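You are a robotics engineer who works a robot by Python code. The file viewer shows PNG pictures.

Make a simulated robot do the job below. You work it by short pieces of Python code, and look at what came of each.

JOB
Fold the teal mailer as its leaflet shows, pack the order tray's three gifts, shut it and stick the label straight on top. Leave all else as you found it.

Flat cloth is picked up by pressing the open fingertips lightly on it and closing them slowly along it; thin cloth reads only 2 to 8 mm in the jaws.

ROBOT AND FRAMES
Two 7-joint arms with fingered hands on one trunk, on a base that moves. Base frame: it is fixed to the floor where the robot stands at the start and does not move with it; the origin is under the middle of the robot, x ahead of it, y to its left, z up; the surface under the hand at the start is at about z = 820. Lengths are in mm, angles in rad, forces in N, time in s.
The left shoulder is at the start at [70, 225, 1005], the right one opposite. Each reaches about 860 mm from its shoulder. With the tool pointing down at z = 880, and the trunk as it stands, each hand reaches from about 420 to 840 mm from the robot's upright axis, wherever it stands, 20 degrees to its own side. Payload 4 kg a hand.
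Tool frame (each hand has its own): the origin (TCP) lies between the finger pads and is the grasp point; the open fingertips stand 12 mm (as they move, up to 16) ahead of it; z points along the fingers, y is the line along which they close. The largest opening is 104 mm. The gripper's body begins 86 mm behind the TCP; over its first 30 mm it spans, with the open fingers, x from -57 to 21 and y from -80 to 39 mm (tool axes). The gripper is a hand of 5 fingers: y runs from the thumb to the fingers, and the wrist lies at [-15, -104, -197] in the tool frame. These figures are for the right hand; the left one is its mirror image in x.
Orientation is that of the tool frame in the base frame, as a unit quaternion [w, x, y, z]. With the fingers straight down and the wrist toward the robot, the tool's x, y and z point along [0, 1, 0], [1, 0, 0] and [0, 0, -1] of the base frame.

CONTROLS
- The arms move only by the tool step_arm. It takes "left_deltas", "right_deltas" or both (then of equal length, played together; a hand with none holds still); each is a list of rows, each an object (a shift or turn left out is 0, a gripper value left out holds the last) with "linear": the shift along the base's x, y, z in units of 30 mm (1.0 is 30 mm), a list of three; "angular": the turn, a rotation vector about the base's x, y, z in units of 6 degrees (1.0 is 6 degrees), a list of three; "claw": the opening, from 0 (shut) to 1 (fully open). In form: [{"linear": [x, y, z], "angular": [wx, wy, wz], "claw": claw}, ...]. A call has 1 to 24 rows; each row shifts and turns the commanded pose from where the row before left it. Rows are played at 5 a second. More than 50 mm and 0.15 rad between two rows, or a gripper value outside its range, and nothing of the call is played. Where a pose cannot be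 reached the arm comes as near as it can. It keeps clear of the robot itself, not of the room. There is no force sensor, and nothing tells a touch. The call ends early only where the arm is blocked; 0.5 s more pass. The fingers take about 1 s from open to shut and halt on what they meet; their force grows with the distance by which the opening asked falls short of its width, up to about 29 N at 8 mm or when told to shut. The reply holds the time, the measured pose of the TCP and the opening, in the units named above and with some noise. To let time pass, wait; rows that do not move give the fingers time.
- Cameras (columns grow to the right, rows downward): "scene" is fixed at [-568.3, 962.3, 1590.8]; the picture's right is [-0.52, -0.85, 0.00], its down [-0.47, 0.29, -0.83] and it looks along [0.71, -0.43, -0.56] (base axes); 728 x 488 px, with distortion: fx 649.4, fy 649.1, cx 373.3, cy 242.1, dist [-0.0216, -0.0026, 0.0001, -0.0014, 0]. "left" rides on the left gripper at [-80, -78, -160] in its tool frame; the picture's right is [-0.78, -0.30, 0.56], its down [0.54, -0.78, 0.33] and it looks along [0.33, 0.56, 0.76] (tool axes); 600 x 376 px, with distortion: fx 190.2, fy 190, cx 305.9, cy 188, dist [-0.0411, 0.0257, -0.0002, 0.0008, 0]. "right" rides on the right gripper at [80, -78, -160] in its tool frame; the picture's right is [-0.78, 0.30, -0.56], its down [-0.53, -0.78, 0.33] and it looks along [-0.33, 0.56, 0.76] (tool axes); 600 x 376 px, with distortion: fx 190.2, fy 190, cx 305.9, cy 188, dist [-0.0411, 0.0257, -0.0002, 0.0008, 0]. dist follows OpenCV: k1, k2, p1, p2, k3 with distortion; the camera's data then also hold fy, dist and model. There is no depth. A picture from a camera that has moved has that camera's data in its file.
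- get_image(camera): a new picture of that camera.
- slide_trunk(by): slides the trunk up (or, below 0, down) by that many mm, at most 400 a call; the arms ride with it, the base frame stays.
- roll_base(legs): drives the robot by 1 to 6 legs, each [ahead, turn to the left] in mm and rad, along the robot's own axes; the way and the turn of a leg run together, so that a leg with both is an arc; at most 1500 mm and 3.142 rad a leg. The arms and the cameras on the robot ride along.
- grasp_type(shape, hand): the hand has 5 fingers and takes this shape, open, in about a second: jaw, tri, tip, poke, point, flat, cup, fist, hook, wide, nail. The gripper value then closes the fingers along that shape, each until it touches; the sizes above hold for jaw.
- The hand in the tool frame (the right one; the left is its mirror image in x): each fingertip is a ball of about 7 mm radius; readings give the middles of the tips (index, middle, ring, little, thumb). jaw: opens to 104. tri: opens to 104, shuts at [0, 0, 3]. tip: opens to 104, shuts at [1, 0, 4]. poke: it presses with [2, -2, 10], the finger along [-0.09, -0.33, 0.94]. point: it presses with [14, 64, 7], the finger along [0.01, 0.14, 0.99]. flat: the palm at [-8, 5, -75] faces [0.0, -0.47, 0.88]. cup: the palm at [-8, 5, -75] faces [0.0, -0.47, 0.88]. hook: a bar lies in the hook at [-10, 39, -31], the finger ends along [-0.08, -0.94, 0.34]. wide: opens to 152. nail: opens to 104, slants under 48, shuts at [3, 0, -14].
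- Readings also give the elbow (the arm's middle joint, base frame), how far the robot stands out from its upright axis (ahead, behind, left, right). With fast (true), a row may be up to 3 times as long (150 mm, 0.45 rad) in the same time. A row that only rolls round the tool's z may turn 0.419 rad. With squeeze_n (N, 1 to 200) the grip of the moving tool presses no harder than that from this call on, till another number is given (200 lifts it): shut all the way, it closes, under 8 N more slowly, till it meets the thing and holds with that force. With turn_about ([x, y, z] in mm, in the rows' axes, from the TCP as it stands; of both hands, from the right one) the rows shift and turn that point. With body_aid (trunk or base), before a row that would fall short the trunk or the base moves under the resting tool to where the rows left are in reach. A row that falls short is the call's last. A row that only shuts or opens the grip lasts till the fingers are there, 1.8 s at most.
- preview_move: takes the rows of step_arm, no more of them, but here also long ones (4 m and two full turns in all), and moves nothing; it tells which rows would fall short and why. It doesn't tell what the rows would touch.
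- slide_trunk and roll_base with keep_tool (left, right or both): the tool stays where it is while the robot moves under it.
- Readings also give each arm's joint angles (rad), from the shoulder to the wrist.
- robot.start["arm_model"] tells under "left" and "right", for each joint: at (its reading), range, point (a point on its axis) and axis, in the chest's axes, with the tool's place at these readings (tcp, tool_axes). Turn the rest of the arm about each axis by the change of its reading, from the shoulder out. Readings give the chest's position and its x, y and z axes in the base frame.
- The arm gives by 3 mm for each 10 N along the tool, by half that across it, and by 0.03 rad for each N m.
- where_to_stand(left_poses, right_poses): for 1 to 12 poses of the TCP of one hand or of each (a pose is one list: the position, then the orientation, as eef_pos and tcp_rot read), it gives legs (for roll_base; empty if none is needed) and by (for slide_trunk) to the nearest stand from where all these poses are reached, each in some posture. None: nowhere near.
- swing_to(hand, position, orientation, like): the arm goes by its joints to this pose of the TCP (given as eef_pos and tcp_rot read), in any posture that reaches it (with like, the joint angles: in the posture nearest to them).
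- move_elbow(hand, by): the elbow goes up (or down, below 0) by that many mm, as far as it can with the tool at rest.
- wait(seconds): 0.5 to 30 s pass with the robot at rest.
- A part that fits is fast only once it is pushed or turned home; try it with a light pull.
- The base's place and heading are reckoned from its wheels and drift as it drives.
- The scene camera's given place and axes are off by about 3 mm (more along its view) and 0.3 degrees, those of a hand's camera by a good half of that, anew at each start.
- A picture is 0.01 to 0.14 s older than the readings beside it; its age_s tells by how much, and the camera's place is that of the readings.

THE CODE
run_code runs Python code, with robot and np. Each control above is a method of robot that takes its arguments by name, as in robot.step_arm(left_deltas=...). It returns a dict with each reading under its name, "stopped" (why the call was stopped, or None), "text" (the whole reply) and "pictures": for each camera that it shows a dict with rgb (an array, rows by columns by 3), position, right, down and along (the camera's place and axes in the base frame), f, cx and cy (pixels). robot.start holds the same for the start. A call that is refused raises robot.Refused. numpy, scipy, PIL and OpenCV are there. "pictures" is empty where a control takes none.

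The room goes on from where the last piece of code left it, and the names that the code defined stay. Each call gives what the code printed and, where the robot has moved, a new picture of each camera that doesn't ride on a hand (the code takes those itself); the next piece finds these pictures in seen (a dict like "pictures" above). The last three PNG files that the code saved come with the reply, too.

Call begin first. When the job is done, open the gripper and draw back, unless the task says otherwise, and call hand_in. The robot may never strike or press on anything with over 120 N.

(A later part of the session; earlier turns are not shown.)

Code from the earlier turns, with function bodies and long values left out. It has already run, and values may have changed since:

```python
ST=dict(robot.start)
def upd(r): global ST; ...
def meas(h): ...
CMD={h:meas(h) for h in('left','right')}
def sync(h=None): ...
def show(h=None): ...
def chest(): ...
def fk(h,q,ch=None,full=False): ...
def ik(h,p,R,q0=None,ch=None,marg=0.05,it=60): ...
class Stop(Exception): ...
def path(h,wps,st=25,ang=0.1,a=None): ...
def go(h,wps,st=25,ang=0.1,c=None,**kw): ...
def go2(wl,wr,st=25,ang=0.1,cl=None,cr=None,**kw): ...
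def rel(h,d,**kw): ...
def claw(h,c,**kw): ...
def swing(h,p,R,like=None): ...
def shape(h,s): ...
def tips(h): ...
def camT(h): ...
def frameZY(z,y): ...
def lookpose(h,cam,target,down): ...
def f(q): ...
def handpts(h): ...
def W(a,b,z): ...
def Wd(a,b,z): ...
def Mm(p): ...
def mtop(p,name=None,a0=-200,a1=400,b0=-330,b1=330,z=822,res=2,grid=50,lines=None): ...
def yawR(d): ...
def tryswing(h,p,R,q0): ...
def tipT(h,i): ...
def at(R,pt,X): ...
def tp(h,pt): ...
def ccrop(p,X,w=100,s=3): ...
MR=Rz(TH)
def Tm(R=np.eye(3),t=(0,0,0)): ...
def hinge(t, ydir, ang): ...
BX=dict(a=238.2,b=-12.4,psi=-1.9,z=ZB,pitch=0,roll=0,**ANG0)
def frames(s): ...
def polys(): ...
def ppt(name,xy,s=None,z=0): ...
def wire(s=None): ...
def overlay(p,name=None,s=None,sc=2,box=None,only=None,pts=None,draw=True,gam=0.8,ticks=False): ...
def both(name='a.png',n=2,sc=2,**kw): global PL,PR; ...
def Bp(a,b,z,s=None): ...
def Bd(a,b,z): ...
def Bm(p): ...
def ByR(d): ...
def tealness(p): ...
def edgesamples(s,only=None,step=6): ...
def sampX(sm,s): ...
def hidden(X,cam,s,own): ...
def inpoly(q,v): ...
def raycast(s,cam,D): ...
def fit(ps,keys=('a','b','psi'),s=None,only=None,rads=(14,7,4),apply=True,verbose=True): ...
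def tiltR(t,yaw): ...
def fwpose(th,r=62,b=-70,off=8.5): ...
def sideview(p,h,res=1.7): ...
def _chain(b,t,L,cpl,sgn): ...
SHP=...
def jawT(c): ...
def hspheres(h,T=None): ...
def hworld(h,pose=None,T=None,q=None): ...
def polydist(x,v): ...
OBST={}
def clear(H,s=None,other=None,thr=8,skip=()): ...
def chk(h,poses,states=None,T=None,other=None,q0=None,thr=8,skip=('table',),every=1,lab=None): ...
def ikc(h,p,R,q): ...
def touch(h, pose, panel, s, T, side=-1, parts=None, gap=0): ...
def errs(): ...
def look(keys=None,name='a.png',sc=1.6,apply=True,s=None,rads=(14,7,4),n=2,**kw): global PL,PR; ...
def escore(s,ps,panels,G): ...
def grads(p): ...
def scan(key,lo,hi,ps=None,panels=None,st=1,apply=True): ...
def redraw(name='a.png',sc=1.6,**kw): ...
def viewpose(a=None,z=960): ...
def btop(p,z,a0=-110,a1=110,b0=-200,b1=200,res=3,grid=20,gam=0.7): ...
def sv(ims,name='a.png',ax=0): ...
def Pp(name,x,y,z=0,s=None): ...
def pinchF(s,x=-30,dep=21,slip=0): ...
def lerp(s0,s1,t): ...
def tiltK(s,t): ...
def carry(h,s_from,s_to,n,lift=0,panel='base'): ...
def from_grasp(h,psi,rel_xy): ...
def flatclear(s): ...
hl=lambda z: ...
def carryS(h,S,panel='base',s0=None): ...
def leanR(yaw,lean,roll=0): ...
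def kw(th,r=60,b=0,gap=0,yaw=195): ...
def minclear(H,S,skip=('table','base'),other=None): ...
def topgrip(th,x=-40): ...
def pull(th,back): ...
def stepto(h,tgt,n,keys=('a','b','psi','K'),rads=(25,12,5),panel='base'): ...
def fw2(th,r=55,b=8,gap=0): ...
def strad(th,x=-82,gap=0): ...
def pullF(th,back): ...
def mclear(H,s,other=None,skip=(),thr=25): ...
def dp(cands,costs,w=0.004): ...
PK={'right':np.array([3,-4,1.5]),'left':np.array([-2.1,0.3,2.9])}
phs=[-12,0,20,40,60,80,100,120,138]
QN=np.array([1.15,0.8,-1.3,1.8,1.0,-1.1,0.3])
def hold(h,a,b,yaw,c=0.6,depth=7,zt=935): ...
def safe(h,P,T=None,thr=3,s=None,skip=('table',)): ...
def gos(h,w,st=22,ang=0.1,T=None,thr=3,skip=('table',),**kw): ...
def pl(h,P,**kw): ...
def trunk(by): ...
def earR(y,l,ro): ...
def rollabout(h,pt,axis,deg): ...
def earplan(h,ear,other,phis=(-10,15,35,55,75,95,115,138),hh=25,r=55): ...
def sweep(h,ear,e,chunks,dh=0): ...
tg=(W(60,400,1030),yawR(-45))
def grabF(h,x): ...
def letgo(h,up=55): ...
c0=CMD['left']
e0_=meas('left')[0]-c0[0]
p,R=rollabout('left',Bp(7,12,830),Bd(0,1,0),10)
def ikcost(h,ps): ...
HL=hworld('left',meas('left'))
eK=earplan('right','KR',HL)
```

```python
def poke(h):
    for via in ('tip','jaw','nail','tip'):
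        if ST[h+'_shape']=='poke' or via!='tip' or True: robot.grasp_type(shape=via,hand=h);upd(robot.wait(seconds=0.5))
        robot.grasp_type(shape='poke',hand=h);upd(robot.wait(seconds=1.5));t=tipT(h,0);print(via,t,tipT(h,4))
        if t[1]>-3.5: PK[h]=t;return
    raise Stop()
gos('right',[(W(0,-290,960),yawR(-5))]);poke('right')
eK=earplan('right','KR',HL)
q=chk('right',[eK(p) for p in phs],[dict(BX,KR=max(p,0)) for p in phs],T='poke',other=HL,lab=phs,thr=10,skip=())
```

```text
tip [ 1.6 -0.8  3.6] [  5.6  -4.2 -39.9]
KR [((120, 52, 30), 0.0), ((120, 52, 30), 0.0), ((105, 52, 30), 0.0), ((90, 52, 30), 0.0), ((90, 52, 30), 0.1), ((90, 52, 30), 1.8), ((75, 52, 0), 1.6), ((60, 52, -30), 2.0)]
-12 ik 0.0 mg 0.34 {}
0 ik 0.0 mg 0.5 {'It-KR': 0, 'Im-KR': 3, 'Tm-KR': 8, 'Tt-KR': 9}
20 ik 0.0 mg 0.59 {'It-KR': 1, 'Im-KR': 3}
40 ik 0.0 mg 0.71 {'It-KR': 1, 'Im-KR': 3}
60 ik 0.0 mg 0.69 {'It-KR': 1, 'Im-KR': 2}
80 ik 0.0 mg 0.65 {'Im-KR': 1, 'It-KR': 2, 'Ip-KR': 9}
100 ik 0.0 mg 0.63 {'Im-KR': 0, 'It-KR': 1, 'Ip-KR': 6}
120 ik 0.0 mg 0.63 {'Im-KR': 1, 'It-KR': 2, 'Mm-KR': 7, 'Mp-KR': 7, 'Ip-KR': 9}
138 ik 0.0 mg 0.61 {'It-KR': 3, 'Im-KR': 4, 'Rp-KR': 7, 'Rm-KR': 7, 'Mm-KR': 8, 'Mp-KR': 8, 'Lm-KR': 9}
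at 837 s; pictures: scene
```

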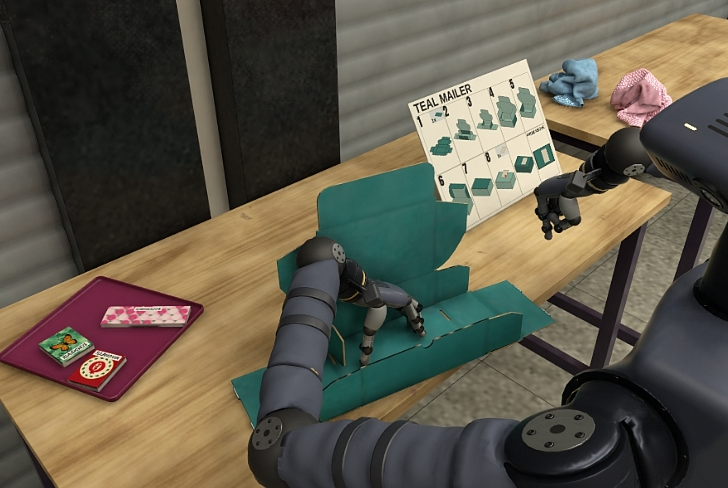

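```python
e0=eK(-14)
gos('right',[(e0[0]+Bd(-25,-60,80),e0[1]),(e0[0]+Bd(0,-50,0),e0[1]),e0],thr=3)
ok=sweep('right','KR',eK,((-9,-5,0,5,10,15,20,25),(29,33,37,41,45),range(50,81,5)),dh=2);show('right')
if ok:
    pl('right',[eK(p,dh=2) for p in list(range(84,131,4))+[131]]);upd(robot.wait(seconds=1));print(errs())
    BX['KR']=128;look(None,name='b.png',sc=1.2)
    pl('right',[eK(p,dh=2) for p in range(126,59,-6)]);show('right')
    BX['KR']=95
    look(('a','b','psi','K'),sc=1.3);scan('KR',70,115);redraw(sc=1.3)
```

```text
fit {'a': (77.6, 0.2), 'b': (2.7, 0.2), 'psi': (-15.9, 0.0), 'K': (87.3, 0.1), 'KR': (27.4, 1.5)} n [94, 277] med 0.87
25 [[1.7, -1.9, 6.6], [-0.2, -1.4, -1.1]]
fit {'a': (76.7, 0.2), 'b': (3.9, 0.4), 'psi': (-15.7, 0.1), 'K': (87.4, 0.1), 'KR': (45.9, 3.3)} n [82, 204] med 0.6
45 [[1.7, -1.9, 6.8], [0.4, -0.0, -0.3]]
fit {'a': (76.6, 0.2), 'b': (2.4, 0.6), 'psi': (-15.7, 0.1), 'K': (86.9, 0.1), 'KR': (81.7, 2.3)} n [78, 253] med 0.54
80 [[1.7, -1.8, 6.8], [-0.9, -0.4, 0.2]]
right pos [122.7 345.3 853.4] err [-0.8 -0.6  0.2] rerr [ 0.1 -0.3  0. ] grip 0.0 elbow [-171.3, -58.2, 917.6] q [0.201, 0.951, -0.497, 1.869, 2.381, -0.501, -1.084]
[[1.0, -1.9, 6.5], [0.9, -1.5, 0.8]]
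right pos [131.8 327.6 853.7] err [-0.5 -1.   1. ] rerr [ 0.1 -0.3 -0.2] grip 0.0 elbow [-174.1, -59.2, 918.1] q [0.187, 0.955, -0.452, 1.829, 2.409, -0.555, -1.107]
fit {'a': (81.3, 0.2), 'b': (4.7, 0.5), 'psi': (-16.8, 0.1), 'K': (87.9, 0.1)} n [132, 282] med 0.71
scan KR [(97.0, 3.5)]
at 870 s; pictures: scene, b.png, a.png
```

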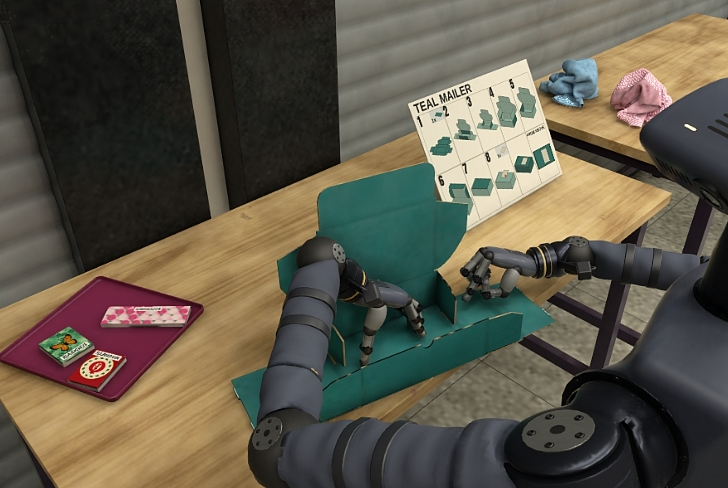

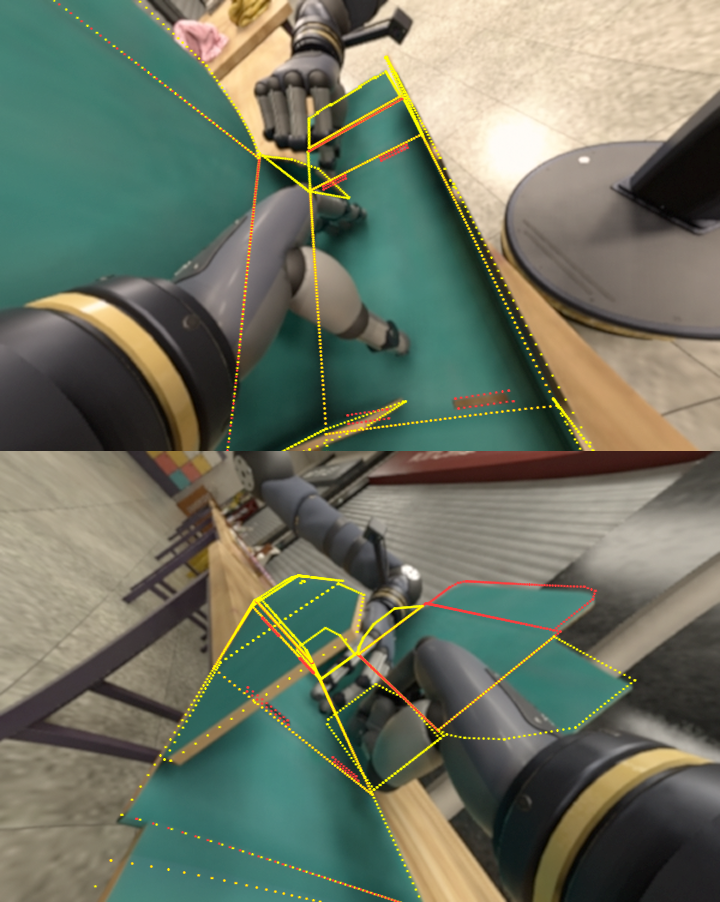

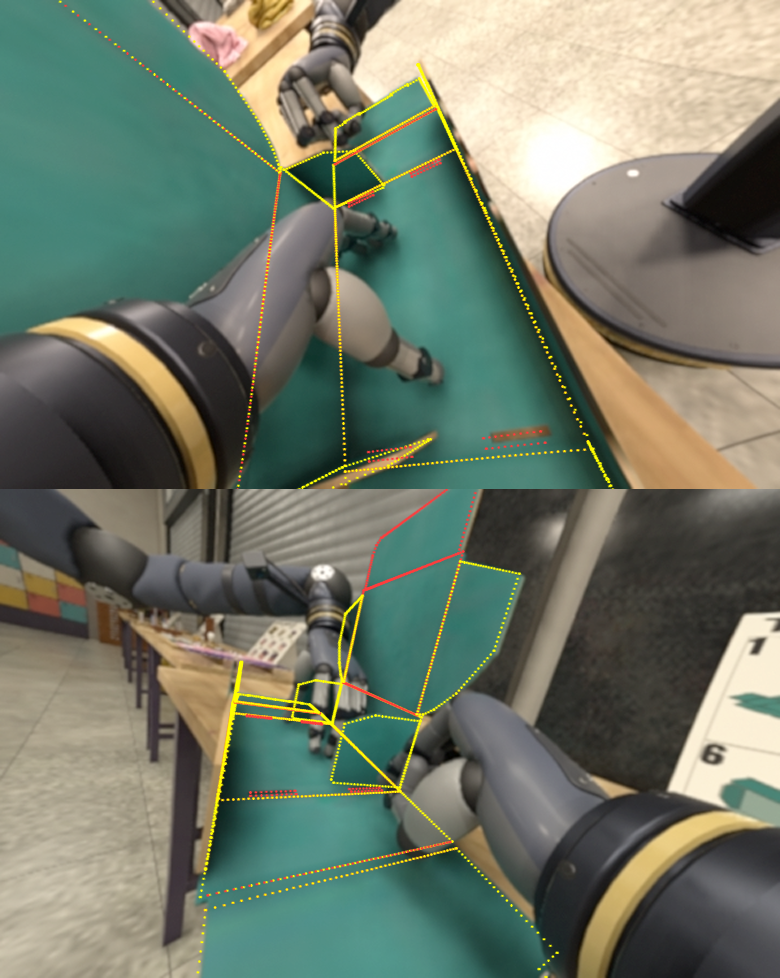

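```python
BX.update(a=77,b=3.5,psi=-15.8,K=87.5,KR=96)
gos('right',[CMD['right'][0]+Bd(0,-50,15),(Bp(50,-250,930),leanR(70,20)),(W(20,-250,960),yawR(25))],ang=0.08);show('right')
go('left',[rollabout('left',Bp(7,12,830),Bd(0,1,0),-10)],ang=0.04,tol=14)
go('left',[CMD['left'][0]+[0,0,18],CMD['left'][0]+Bd(-18,0,50),CMD['left'][0]+Bd(-28,0,115)],st=12,tol=12)
trunk(100)
look(('a','b','psi','K'),sc=1.2);scan('F',86,100,panels=['F','FL','FR'])
grabF('left',25)
stepto('left',dict(BX,a=105,b=5,psi=-8),8)
stepto('left',dict(BX,a=135,b=5,psi=0),8);show()
```

```text
right pos [105.4 225.7 960.4] err [ 0.2 -0.8  0.4] rerr [ 0.1 -0.1  0.2] grip 0.0 elbow [-119.7, -94.7, 1047.8] q [0.876, 1.248, -0.604, 2.244, 1.335, -1.332, 0.407]
trunk None [-385.3, 396.0, 1206.6] [[-1.3, 0.3, 1.4], [1.3, -0.7, 0.6]]
fit {'a': (77.2, 0.1), 'b': (2.9, 0.2), 'psi': (-15.9, 0.0), 'K': (87.0, 0.1)} n [254, 247] med 0.62
scan F [(86.0, 11.51), (92.0, 11.46)]
[[-70.2, 18.0, 872.1], [-82.8, 23.1, 872.3]] [[0.8, -1.5, 0.3], [0.3, -0.5, -1.3]]
fit {'a': (80.9, 0.1), 'b': (13.2, 0.2), 'psi': (-8.3, 0.1), 'K': (87.9, 0.1)} n [241, 213] med 0.64
fit {'a': (103.8, 0.1), 'b': (6.4, 0.2), 'psi': (-7.2, 0.1), 'K': (89.0, 0.1)} n [247, 207] med 0.57
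  clear (136, 103) hand yaw -15.5
fit {'a': (134.3, 0.1), 'b': (4.1, 0.3), 'psi': (-0.6, 0.1), 'K': (89.6, 0.2)} n [243, 212] med 0.38
  clear (133, 53) hand yaw -8.4
left pos [ 79.1 505.7 876.4] err [-2.1 -1.9  1. ] rerr [-0.   0.3  0.1] grip 2.0 elbow [-171.1, 780.7, 982.4] q [0.723, 0.401, -1.148, 2.037, 0.202, -1.607, 1.112]
right pos [107.1 225.6 959.2] err [ 0.5 -0.5 -1.4] rerr [0. 0. 0.] grip 0.0 elbow [-143.8, -107.9, 1131.5] q [0.649, 1.286, -0.737, 2.243, 1.1, -1.058, 0.424]
at 901 s; pictures: scene, a.png
```

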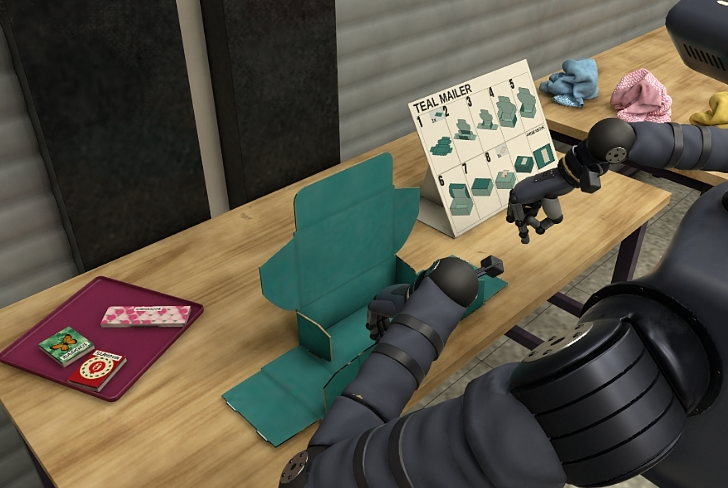

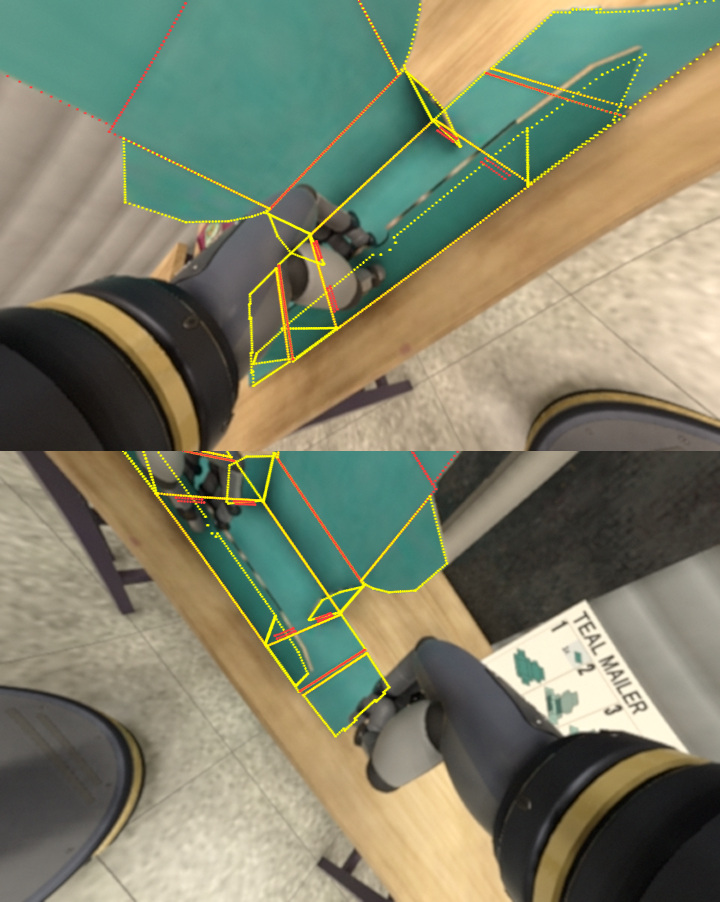

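```python
def anchor(h,da,dz=-6):
    rel(h,[0,0,dz],st=3,tol=12);go(h,[CMD[h][0]+Bd(da,0,0)],st=2,tol=12);print(errs())
    look(('a','b','psi','K'),sc=1.3);scan('F',82,100,panels=['F','FL','FR']);redraw(sc=1.3)
BX['F']=93;anchor('left',-6)
HL=hworld('left',meas('left'))
eF=earplan('right','FR',HL)
q=chk('right',[eF(p) for p in phs],[dict(BX,FR=max(p,0)) for p in phs],T='poke',other=HL,lab=phs,thr=10,skip=())
```

```text
[[0.6, -0.7, 3.1], [0.0, -0.4, -1.2]]
fit {'a': (133.6, 0.1), 'b': (5.4, 0.3), 'psi': (-0.8, 0.1), 'K': (90.2, 0.2)} n [216, 179] med 0.37
scan F [(84.0, 9.42)]
FR [((0, 52, 30), 0.0), ((0, 52, 30), 2.5), ((15, 52, 30), 0.9), ((30, 52, 30), 1.5), ((60, 52, 30), 1.2), ((75, 52, 30), 0.1), ((75, 52, 30), 0.9), ((75, 52, 0), 6.4)]
-12 ik 0.0 mg 0.48 {}
0 ik 0.0 mg 0.49 {'Im-FR': -1, 'It-FR': 0, 'Ip-FR': 4}
20 ik 0.0 mg 0.51 {'Im-FR': 0, 'It-FR': 1, 'Ip-FR': 7}
40 ik 0.0 mg 0.53 {'Im-FR': 1, 'It-FR': 2, 'Ip-FR': 8}
60 ik 0.0 mg 0.62 {'Im-FR': 1, 'It-FR': 2, 'Ip-FR': 9}
80 ik 0.0 mg 0.88 {'Im-FR': 2, 'It-FR': 2, 'Ip-FR': 10}
100 ik 0.0 mg 0.96 {'It-FR': 2, 'Im-FR': 3}
120 ik 0.0 mg 0.94 {'It-FR': 1, 'Im-FR': 3, 'Tm-FR': 7, 'Tt-FR': 8, 'Mm-KR': 9, 'Mp-KR': 9}
138 ik 0.0 mg 0.89 {'It-FR': 0, 'Im-FR': 0, 'Ip-FR': 3, 'Tm-FR': 4, 'Tt-FR': 5, 'Lm-KR': 6, 'Lp-KR': 6}
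at 902 s; pictures: scene, a.png
```

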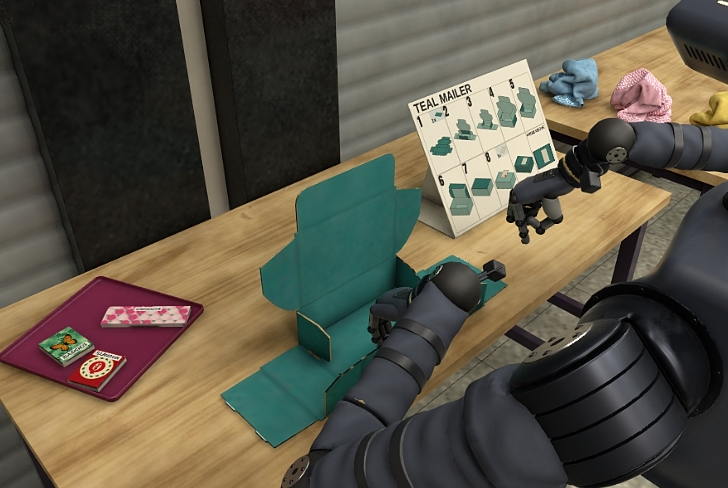

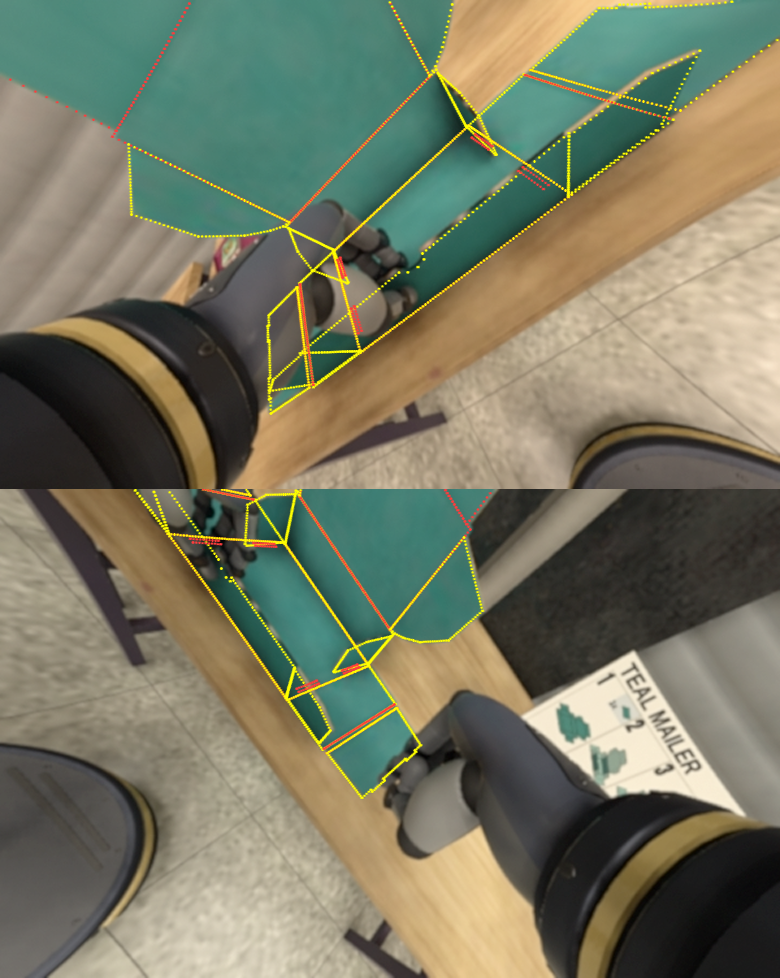

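```python
BX['F']=85
e0=eF(-16)
gos('right',[(e0[0]+Bd(-10,-50,60),e0[1]),(e0[0]+Bd(-15,-10,10),e0[1]),e0],thr=3);show('right')
ok=sweep('right','FR',eF,((-10,-5,0,5,10,15,20,25),(29,33,37,41,45),range(50,81,5)),dh=1);show('right')
if ok:
    pl('right',[eF(p,dh=1) for p in list(range(84,131,4))+[131]]);upd(robot.wait(seconds=1));print(errs())
    BX['FR']=128;look(None,name='b.png',sc=1.2)
    pl('right',[eF(p,dh=1) for p in range(126,59,-6)]);show('right')
    BX['FR']=95
    look(None,sc=1.3);scan('FR',70,115);redraw(sc=1.3)
```

```text
right pos [ 92.5 312.5 844.5] err [ 0.8  0.  -1.9] rerr [ 0.1  0.1 -0.2] grip 0.0 elbow [-258.2, 27.4, 924.5] q [-0.098, 0.555, -0.869, 2.033, -1.227, -1.241, 1.99]
fit {'a': (134.6, 0.1), 'b': (7.5, 0.3), 'psi': (-0.1, 0.1), 'K': (89.9, 0.2), 'FR': (22.4, 1.1)} n [198, 80] med 0.39
25 [[0.3, -0.4, 2.8], [-0.9, 0.9, -1.7]]
fit {'a': (134.9, 0.1), 'b': (8.3, 0.3), 'psi': (0.5, 0.1), 'K': (90.0, 0.2), 'FR': (35.1, 2.8)} n [197, 90] med 0.39
45 [[0.4, -0.3, 2.8], [-0.9, -0.5, -0.9]]
fit {'a': (135.3, 0.1), 'b': (8.9, 0.2), 'psi': (0.8, 0.1), 'K': (90.0, 0.1), 'FR': (76.0, 50.0)} n [190, 249] med 0.38
80 [[-0.1, -0.1, 3.5], [0.9, 0.6, 0.6]]
right pos [164.2 358.9 854.7] err [0.8 0.8 0.6] rerr [-0.  -0.  -0.2] grip 0.0 elbow [-200.5, 17.3, 933.5] q [0.072, 0.59, -0.337, 1.641, -1.058, 0.506, 2.007]
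[[-0.1, -0.1, 3.5], [1.3, -1.5, 0.4]]
Traceback (most recent call last):
  File "code104", line 9, in <module>
    pl('right',[eF(p,dh=1) for p in range(126,59,-6)]);show('right')
    ~~^^^^^^^^^^^^^^^^^^^^^^^^^^^^^^^^^^^^^^^^^^^^^^^^
  File "code84", line 15, in pl
    def pl(h,P,**kw): kw.setdefault('tol',12);return play(**{('L' if h=='left' else 'Rr'):P},**kw)
                                                     ~~~~^^^^^^^^^^^^^^^^^^^^^^^^^^^^^^^^^^^^^^^^^
Refused: row 11 steps farther than a row can; nothing moved
at 918 s; pictures: scene, a.png, b.png
```

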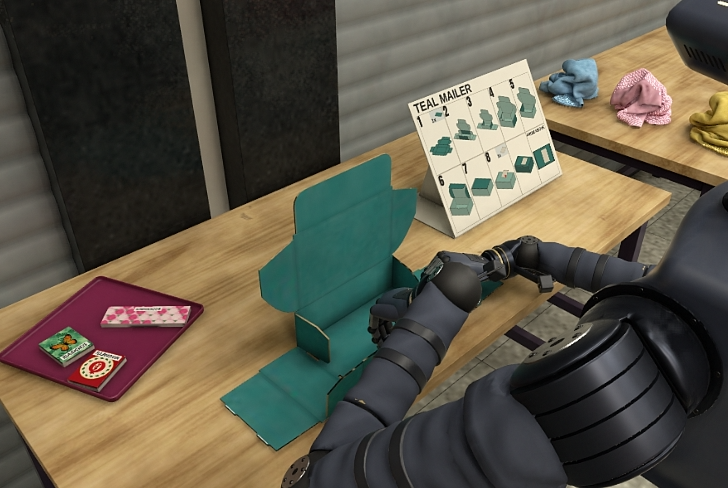

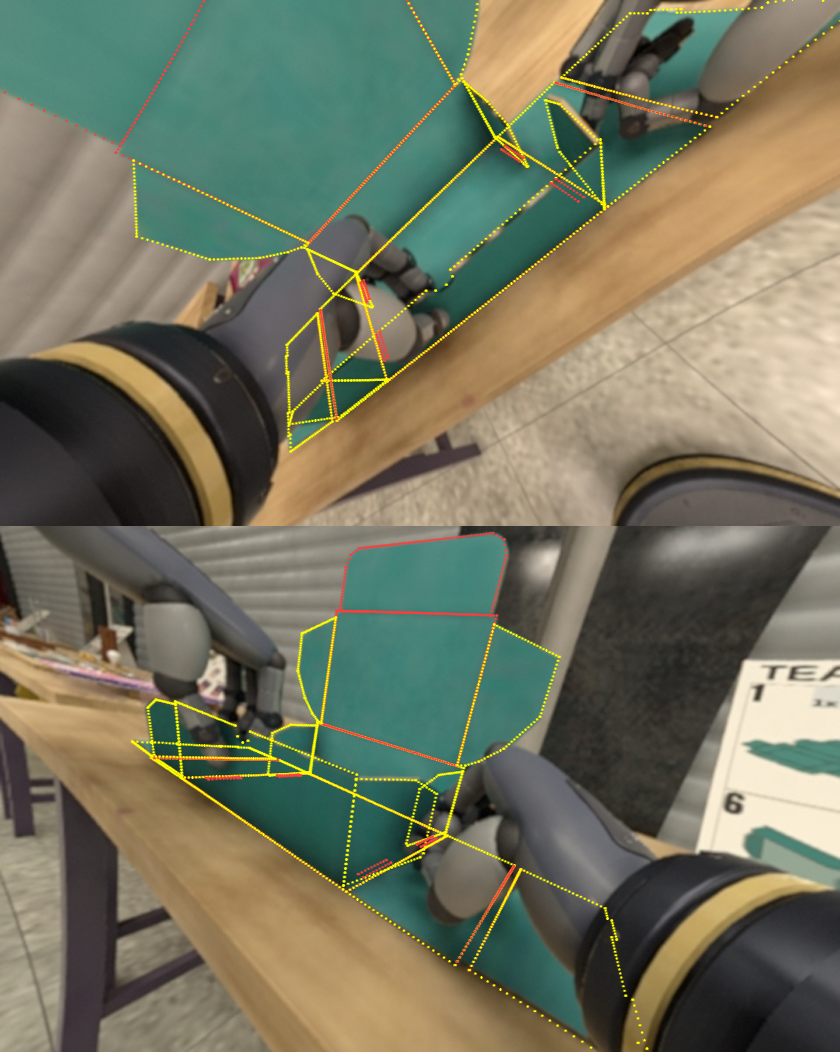

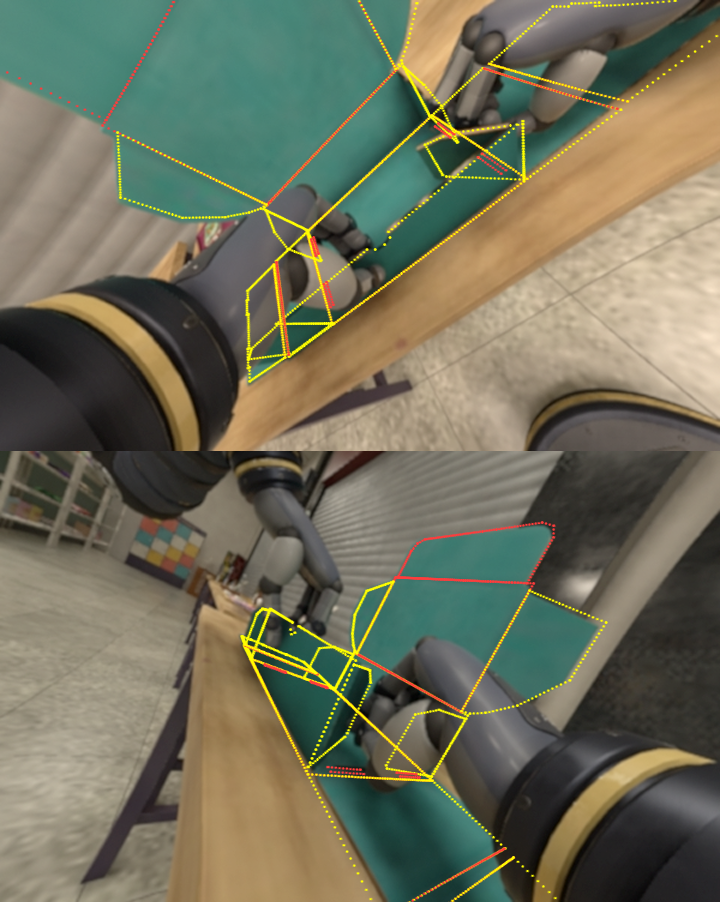

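```python
import inspect
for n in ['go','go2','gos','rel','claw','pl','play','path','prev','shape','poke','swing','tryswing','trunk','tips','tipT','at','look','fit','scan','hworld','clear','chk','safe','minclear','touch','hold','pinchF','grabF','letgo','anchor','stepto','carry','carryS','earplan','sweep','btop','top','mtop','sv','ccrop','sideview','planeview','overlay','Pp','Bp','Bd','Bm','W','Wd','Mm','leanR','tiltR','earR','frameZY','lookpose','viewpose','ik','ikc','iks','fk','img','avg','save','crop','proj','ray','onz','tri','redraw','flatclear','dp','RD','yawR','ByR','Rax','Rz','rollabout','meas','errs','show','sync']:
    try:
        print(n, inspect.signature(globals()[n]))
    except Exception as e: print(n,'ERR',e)
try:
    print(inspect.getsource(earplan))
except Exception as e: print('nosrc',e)
r=pl('right',[eF(p,dh=1) for p in range(128,75,-3)])
show()
```

```text
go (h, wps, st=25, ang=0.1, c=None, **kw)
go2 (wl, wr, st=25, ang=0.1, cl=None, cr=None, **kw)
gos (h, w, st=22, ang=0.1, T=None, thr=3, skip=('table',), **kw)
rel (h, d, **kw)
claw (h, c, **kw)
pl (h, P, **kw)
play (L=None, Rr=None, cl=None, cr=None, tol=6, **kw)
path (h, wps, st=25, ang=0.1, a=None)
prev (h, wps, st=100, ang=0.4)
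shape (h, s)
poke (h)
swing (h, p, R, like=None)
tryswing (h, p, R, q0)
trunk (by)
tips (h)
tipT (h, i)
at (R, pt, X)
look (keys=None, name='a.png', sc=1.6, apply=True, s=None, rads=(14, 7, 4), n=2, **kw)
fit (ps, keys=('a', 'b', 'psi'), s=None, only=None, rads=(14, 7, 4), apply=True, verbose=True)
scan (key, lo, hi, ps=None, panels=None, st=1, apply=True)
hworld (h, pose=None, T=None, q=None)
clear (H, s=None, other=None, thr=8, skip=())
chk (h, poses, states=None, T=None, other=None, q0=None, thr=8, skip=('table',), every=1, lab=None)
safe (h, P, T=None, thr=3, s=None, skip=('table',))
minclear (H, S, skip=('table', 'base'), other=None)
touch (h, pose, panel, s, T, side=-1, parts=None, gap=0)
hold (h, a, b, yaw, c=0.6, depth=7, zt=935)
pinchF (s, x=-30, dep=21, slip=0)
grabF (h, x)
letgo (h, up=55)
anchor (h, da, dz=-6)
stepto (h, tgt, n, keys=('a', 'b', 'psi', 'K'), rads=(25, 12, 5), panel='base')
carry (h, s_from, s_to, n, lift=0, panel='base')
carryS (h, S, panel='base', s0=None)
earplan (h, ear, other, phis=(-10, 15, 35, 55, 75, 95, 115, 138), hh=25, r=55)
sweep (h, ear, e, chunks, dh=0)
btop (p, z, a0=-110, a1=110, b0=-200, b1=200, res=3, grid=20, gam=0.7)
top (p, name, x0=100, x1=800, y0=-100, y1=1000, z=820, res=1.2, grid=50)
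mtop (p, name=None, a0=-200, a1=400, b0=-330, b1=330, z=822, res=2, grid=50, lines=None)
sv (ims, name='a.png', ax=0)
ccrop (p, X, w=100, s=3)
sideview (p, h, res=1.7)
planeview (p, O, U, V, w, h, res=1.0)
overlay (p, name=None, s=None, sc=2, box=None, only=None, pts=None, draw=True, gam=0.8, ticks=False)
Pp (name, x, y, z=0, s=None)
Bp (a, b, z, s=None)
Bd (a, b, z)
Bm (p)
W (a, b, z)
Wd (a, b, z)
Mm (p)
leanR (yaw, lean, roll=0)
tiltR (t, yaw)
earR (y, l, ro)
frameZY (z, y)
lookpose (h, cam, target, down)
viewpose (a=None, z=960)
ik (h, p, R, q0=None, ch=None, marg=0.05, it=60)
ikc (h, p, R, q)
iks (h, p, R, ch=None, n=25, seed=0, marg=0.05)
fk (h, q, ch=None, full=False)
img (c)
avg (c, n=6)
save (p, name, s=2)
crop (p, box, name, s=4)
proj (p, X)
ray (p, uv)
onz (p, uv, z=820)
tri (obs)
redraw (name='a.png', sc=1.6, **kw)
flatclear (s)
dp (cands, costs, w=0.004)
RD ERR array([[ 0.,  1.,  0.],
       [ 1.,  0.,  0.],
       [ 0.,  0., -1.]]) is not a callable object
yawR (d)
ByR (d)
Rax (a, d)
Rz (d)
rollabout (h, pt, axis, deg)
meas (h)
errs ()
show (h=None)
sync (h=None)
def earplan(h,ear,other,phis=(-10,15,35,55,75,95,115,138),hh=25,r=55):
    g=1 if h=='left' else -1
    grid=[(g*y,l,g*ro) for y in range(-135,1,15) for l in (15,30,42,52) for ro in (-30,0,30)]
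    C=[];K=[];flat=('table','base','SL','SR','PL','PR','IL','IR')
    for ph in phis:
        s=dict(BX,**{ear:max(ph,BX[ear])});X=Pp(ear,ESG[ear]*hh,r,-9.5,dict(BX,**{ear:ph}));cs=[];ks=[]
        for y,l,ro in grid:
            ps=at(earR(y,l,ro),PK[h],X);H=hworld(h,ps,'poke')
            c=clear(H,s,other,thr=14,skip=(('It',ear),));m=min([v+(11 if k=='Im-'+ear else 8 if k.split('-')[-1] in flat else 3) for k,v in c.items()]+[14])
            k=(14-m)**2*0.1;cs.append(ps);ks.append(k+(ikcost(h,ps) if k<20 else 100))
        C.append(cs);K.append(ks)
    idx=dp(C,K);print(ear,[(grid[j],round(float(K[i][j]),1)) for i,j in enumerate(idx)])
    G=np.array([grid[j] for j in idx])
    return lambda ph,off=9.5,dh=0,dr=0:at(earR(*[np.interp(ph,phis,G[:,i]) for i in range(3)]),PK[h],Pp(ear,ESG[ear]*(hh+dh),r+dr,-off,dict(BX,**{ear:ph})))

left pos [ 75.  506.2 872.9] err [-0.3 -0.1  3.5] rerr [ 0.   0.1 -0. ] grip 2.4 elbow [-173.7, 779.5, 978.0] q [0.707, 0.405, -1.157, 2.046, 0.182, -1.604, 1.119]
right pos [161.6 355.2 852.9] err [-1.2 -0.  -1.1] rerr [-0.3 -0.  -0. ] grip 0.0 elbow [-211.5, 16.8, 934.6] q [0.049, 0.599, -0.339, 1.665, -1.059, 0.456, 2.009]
at 922 s; pictures: scene
```

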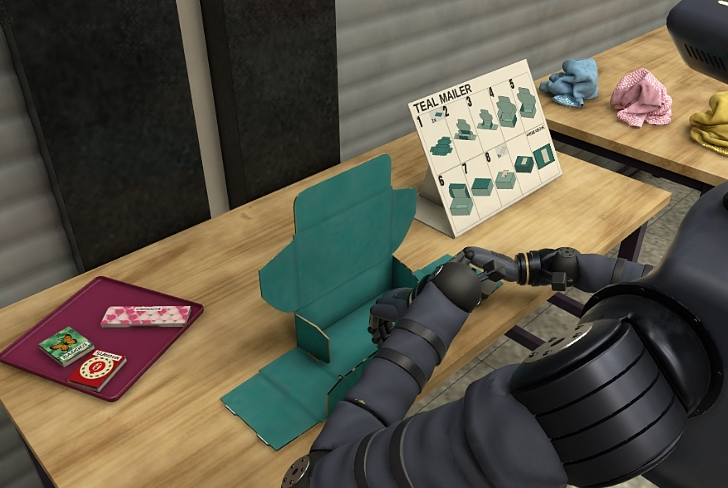

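```python
print(SHP.keys() if hasattr(SHP,'keys') else SHP, list(OBST.keys()), list(polys().keys()))
for k,v in polys().items(): print(k,np.array(v).round(0).tolist())
BX['FR']=96
p,R=CMD['right'];print(Bm(p),(R.T@MR).T.round(2))
w=[p+Bd(0,-25,8),p+Bd(-10,-45,50),p+Bd(-20,-60,110)]
P=path('right',w)
o=hworld('left')
for x in P: print(Bm(x[0]).round(0),clear(hworld('right',x,'poke'),other=o,thr=8,skip=('table',)))
```

```text
dict_keys(['jaw1', 'jaw0', 'nail', 'poke', 'point', 'flat']) ['leaflet', 'tray'] ['base', 'F', 'K', 'FL', 'FR', 'KL', 'KR', 'LID', 'DL', 'DR', 'T', 'SL', 'PL', 'IL', 'SR', 'PR', 'IR']
base [[-76.0, -121.0], [76.0, -121.0], [76.0, 121.0], [-76.0, 121.0]]
F [[-118.0, 0.0], [118.0, 0.0], [118.0, 76.0], [10.0, 76.0], [7.0, 69.0], [0.0, 66.0], [-7.0, 69.0], [-10.0, 76.0], [-118.0, 76.0]]
K [[-118.0, 0.0], [118.0, 0.0], [118.0, 78.0], [-118.0, 78.0]]
FL [[-3.0, 0.0], [-74.0, 0.0], [-70.0, 46.0], [-58.0, 71.0], [-6.0, 71.0], [-3.0, 68.0]]
FR [[3.0, 0.0], [74.0, 0.0], [70.0, 46.0], [58.0, 71.0], [6.0, 71.0], [3.0, 68.0]]
KL [[3.0, 0.0], [74.0, 0.0], [70.0, 46.0], [58.0, 71.0], [6.0, 71.0], [3.0, 68.0]]
KR [[-3.0, 0.0], [-74.0, 0.0], [-70.0, 46.0], [-58.0, 71.0], [-6.0, 71.0], [-3.0, 68.0]]
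LID [[-110.0, 0.0], [110.0, 0.0], [110.0, 149.0], [-110.0, 149.0]]
DL [[1.0, 0.0], [3.0, 9.0], [11.0, 22.0], [30.0, 43.0], [66.0, 66.0], [118.0, 66.0], [141.0, 0.0]]
DR [[-1.0, 0.0], [-3.0, 9.0], [-11.0, 22.0], [-30.0, 43.0], [-66.0, 66.0], [-118.0, 66.0], [-141.0, 0.0]]
T [[-104.0, 0.0], [104.0, 0.0], [104.0, 50.0], [98.0, 63.0], [85.0, 69.0], [-85.0, 69.0], [-98.0, 63.0], [-104.0, 50.0]]
SL [[-76.0, 0.0], [76.0, 0.0], [76.0, 77.0], [-76.0, 77.0]]
PL [[-74.0, 0.0], [74.0, 0.0], [74.0, 7.0], [-74.0, 7.0]]
IL [[-74.0, 0.0], [74.0, 0.0], [70.0, 74.0], [53.0, 74.0], [53.0, 77.0], [27.0, 77.0], [27.0, 74.0], [-27.0, 74.0], [-27.0, 77.0], [-53.0, 77.0], [-53.0, 74.0], [-70.0, 74.0]]
SR [[-76.0, 0.0], [76.0, 0.0], [76.0, 77.0], [-76.0, 77.0]]
PR [[-74.0, 0.0], [74.0, 0.0], [74.0, 7.0], [-74.0, 7.0]]
IR [[-74.0, 0.0], [74.0, 0.0], [70.0, 74.0], [53.0, 74.0], [53.0, 77.0], [27.0, 77.0], [27.0, 74.0], [-27.0, 74.0], [-27.0, 77.0], [-53.0, 77.0], [-53.0, 74.0], [-70.0, 74.0]]
[ -26.8 -143.   854. ] [[-0.6   0.7   0.39]
 [ 0.69  0.22  0.69]
 [ 0.39  0.68 -0.62]]
[ -27. -156.  858.] {}
[ -27. -168.  862.] {}
[ -32. -178.  883.] {}
[ -37. -188.  904.] {}
[ -40. -193.  924.] {}
[ -44. -198.  944.] {}
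[ -47. -203.  964.] {}
at 922 s; pictures: none, as the robot has not moved
```

```python
go('right',w,st=18,tol=9);show('right')
look(('a','b','psi','K'),sc=1.5);scan('FR',70,115);scan('KR',70,115);scan('KL',70,115);scan('F',80,100,panels=['F','FL','FR']);redraw(sc=1.5);print(BX)
```

```text
right pos [152.4 294.9 962.7] err [-3.3  2.5 -1.3] rerr [-0.2 -0.2  0.2] grip 0.0 elbow [-206.7, -65.8, 1006.6] q [-0.003, 0.934, -0.23, 1.932, -0.991, 0.384, 2.283]
fit {'a': (135.4, 0.1), 'b': (8.5, 0.2), 'psi': (0.8, 0.0), 'K': (90.3, 0.1)} n [215, 296] med 0.38
scan FR [(93.0, 2.59), (102.0, 1.48), (76.0, 0.52)]
scan KR [(99.0, 2.12), (90.0, 1.58), (114.0, 1.1)]
scan KL [(100.0, 1.86)]
scan F [(83.0, 10.43)]
{'a': 135.35917627640106, 'b': 8.482049488577895, 'psi': 0.8317328742104416, 'z': 821.5, 'pitch': 0, 'roll': 0, 'F': 83.0, 'K': 90.29850931159457, 'FL': 0, 'FR': 93.0, 'KL': 100.0, 'KR': 99.0, 'SL': 0, 'SR': 0, 'PL': 0, 'PR': 0, 'IL': 0, 'IR': 0, 'LID': 1.3368614512893011, 'DL': 0, 'DR': 0, 'T': 0}
at 924 s; pictures: scene, a.png
```

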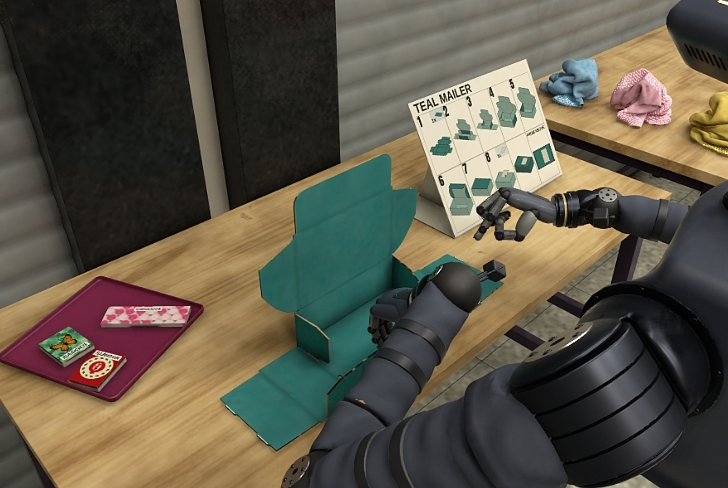

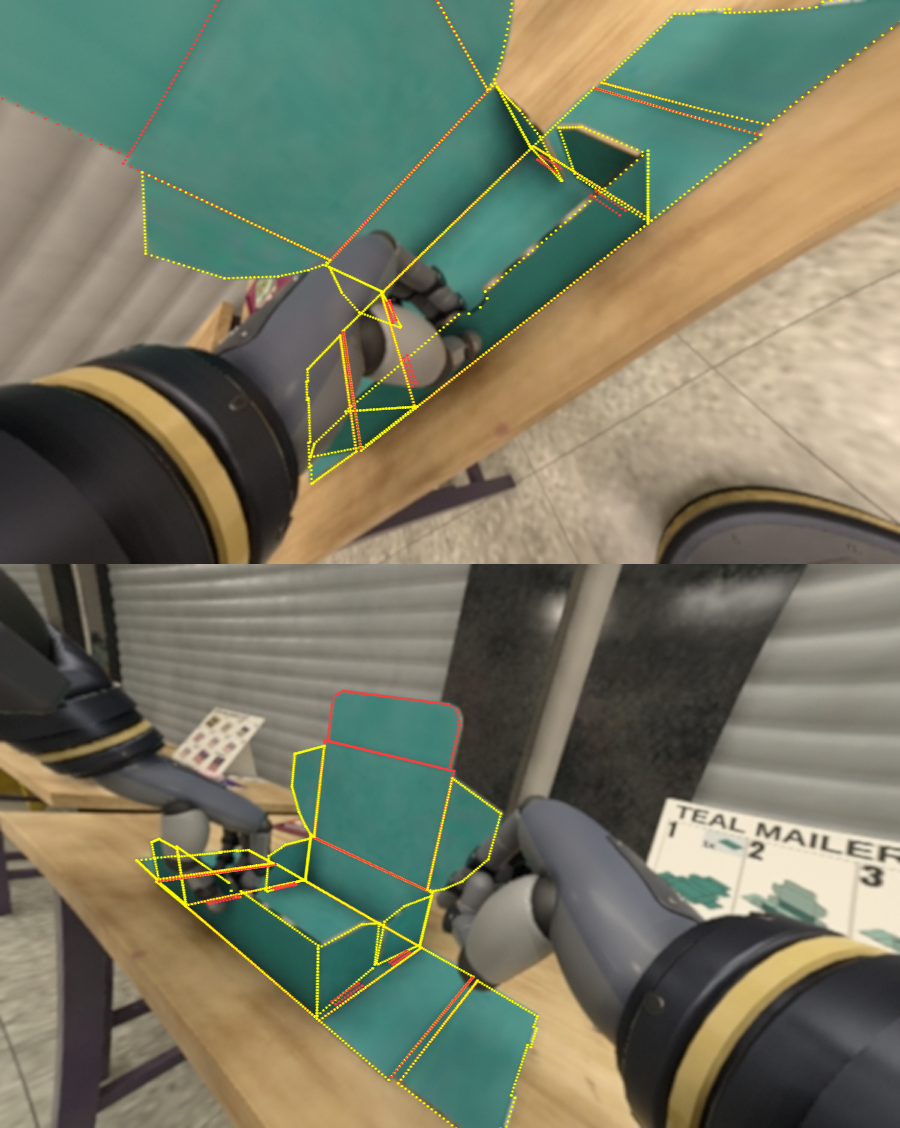

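```python
letgo('left')
go2([(W(60,200,1000),yawR(-20))],[(W(30,-230,1040),CMD['right'][1])],st=25,tol=9)
show()
print(QN)
tryswing('right',W(20,-220,1030),yawR(20),QN)
```

```text
left pos [  43.7  672.9 1001.2] err [-0.8 -1.3  1.2] rerr [0.  0.  0.2] grip 41.1 elbow [-251.8, 910.1, 1076.7] q [0.794, 0.93, -0.702, 2.265, 0.904, -1.506, 0.702]
right pos [ 108.9  247.7 1038.8] err [-1.6 -0.5 -1.2] rerr [-0.3  0.   0. ] grip 0.0 elbow [-251.9, -111.6, 1070.7] q [-0.382, 1.115, 0.218, 2.15, -0.859, 0.396, 2.37]
[ 1.15  0.8  -1.3   1.8   1.   -1.1   0.3 ]
target [ 1.21  1.25 -1.1   2.31  1.18 -1.23  0.68] 0.0
right pos [  97.5  255.6 1029.6] err [-1.  -0.2 -0.4] rerr [0.2 0.1 0.2] grip 0.0 elbow [-106.0, -90.9, 1171.0] q [1.176, 1.25, -1.056, 2.314, 1.185, -1.236, 0.675]
at 934 s; pictures: scene
```

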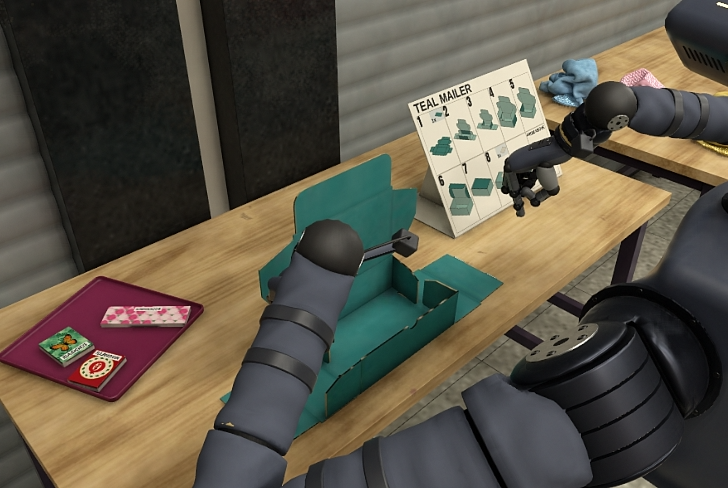

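```python
shape('right','jaw');claw('right',0.35)
go2([(W(20,240,1000),yawR(-20))],[(W(60,-190,980),yawR(20))],st=25,tol=9)
poke('left');sync()
look(('a','b','psi','K'),sc=1.5);scan('F',80,100,panels=['F','FL','FR']);scan('FR',70,115);scan('FL',-10,30);redraw(sc=1.5);print(BX)
```

```text
right jaw [[4.2, 57.4, 3.8], [-10.9, 54.8, 3.6], [-27.3, 51.4, 2.0], [-43.5, 47.5, -14.8], [0.1, -55.8, 2.4]] 92.7
tip [-1.2  1.3  2.9] [ -5.9  -2.9 -41.3]
fit {'a': (134.4, 0.1), 'b': (8.1, 0.2), 'psi': (0.8, 0.1), 'K': (90.8, 0.2)} n [244, 246] med 0.63
scan F [(89.0, 13.04)]
scan FR [(91.0, 3.63), (83.0, 1.7), (115.0, 0.85)]
scan FL [(-3.0, 3.1), (1.0, 3.04), (15.0, 1.09)]
{'a': 134.35213458241293, 'b': 8.146614031899619, 'psi': 0.8413181877094641, 'z': 821.5, 'pitch': 0, 'roll': 0, 'F': 89.0, 'K': 90.84872794601687, 'FL': -3.0, 'FR': 91.0, 'KL': 100.0, 'KR': 99.0, 'SL': 0, 'SR': 0, 'PL': 0, 'PR': 0, 'IL': 0, 'IR': 0, 'LID': 1.3368614512893011, 'DL': 0, 'DR': 0, 'T': 0}
at 943 s; pictures: scene, a.png
```

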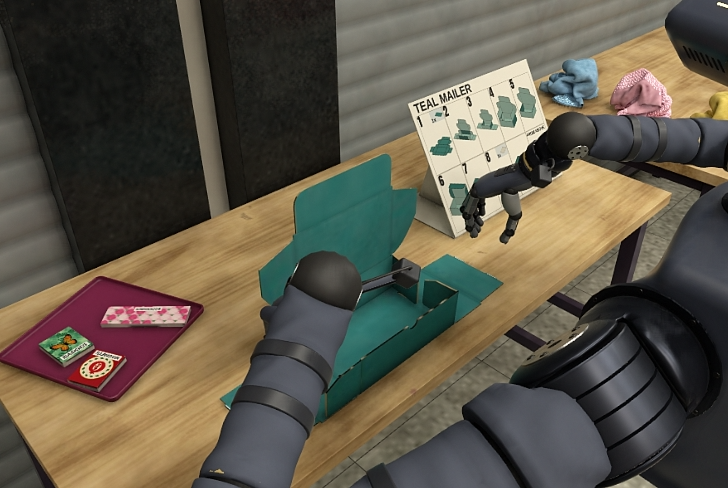

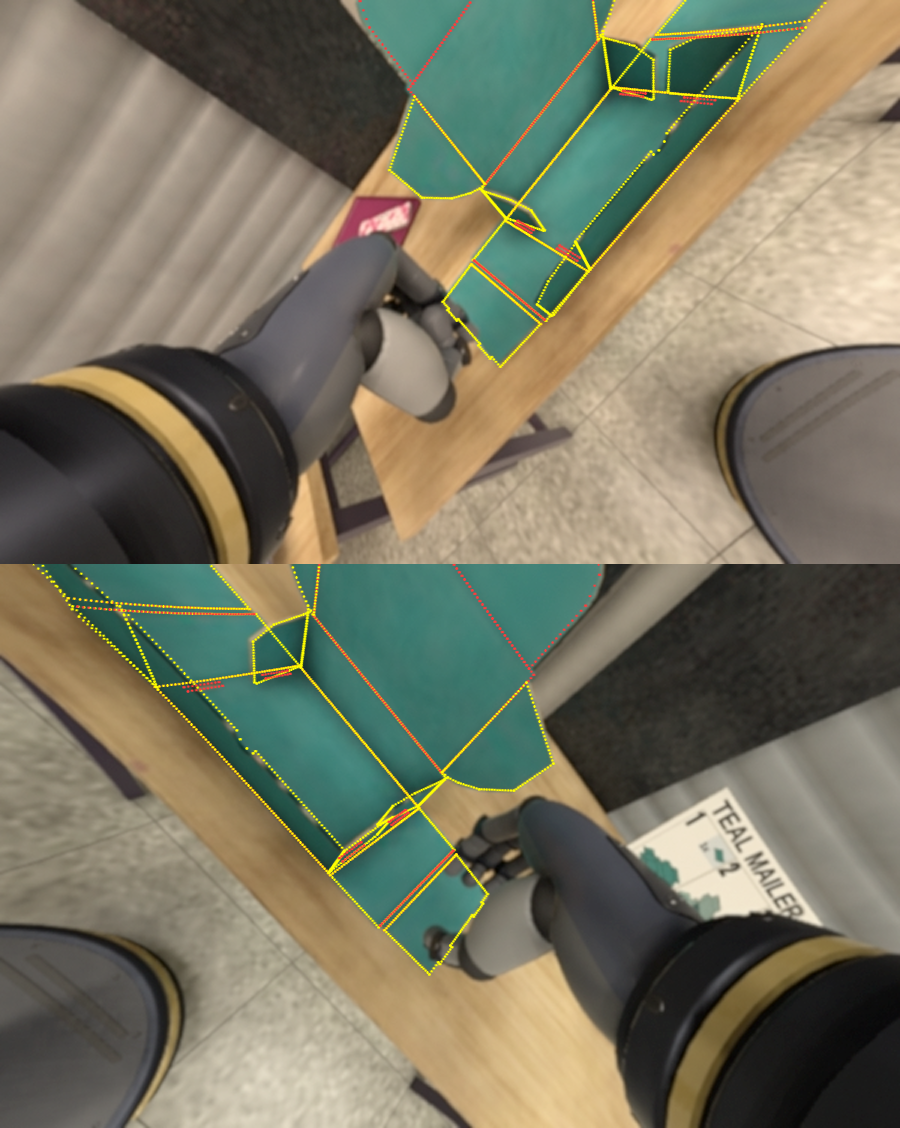

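```python
BX['FL']=0
grabF('right',-25)
anchor('right',-4)
HR=hworld('right')
eL=earplan('left','FL',HR)
```

```text
[[-72.0, -12.2, 871.1], [-85.4, -20.2, 872.7]] [[0.6, -0.2, -1.1], [-0.1, 2.1, 0.8]]
fit {'a': (134.2, 0.1), 'b': (-2.8, 0.2), 'psi': (-10.0, 0.1), 'K': (90.3, 0.2)} n [213, 224] med 0.38
[[0.1, -1.7, -0.1], [2.2, 1.8, 3.1]]
fit {'a': (132.1, 0.1), 'b': (-1.8, 0.3), 'psi': (-9.4, 0.1), 'K': (90.5, 0.2)} n [202, 205] med 0.86
scan F [(91.0, 7.84)]
FL [((-15, 52, -30), 0.0), ((-15, 52, -30), 0.4), ((-15, 52, -30), 0.1), ((-45, 52, -30), 1.9), ((-60, 52, -30), 0.1), ((-75, 52, -30), 0.1), ((-75, 52, -30), 1.6), ((-90, 52, -30), 10.0)]
at 952 s; pictures: scene, a.png
```

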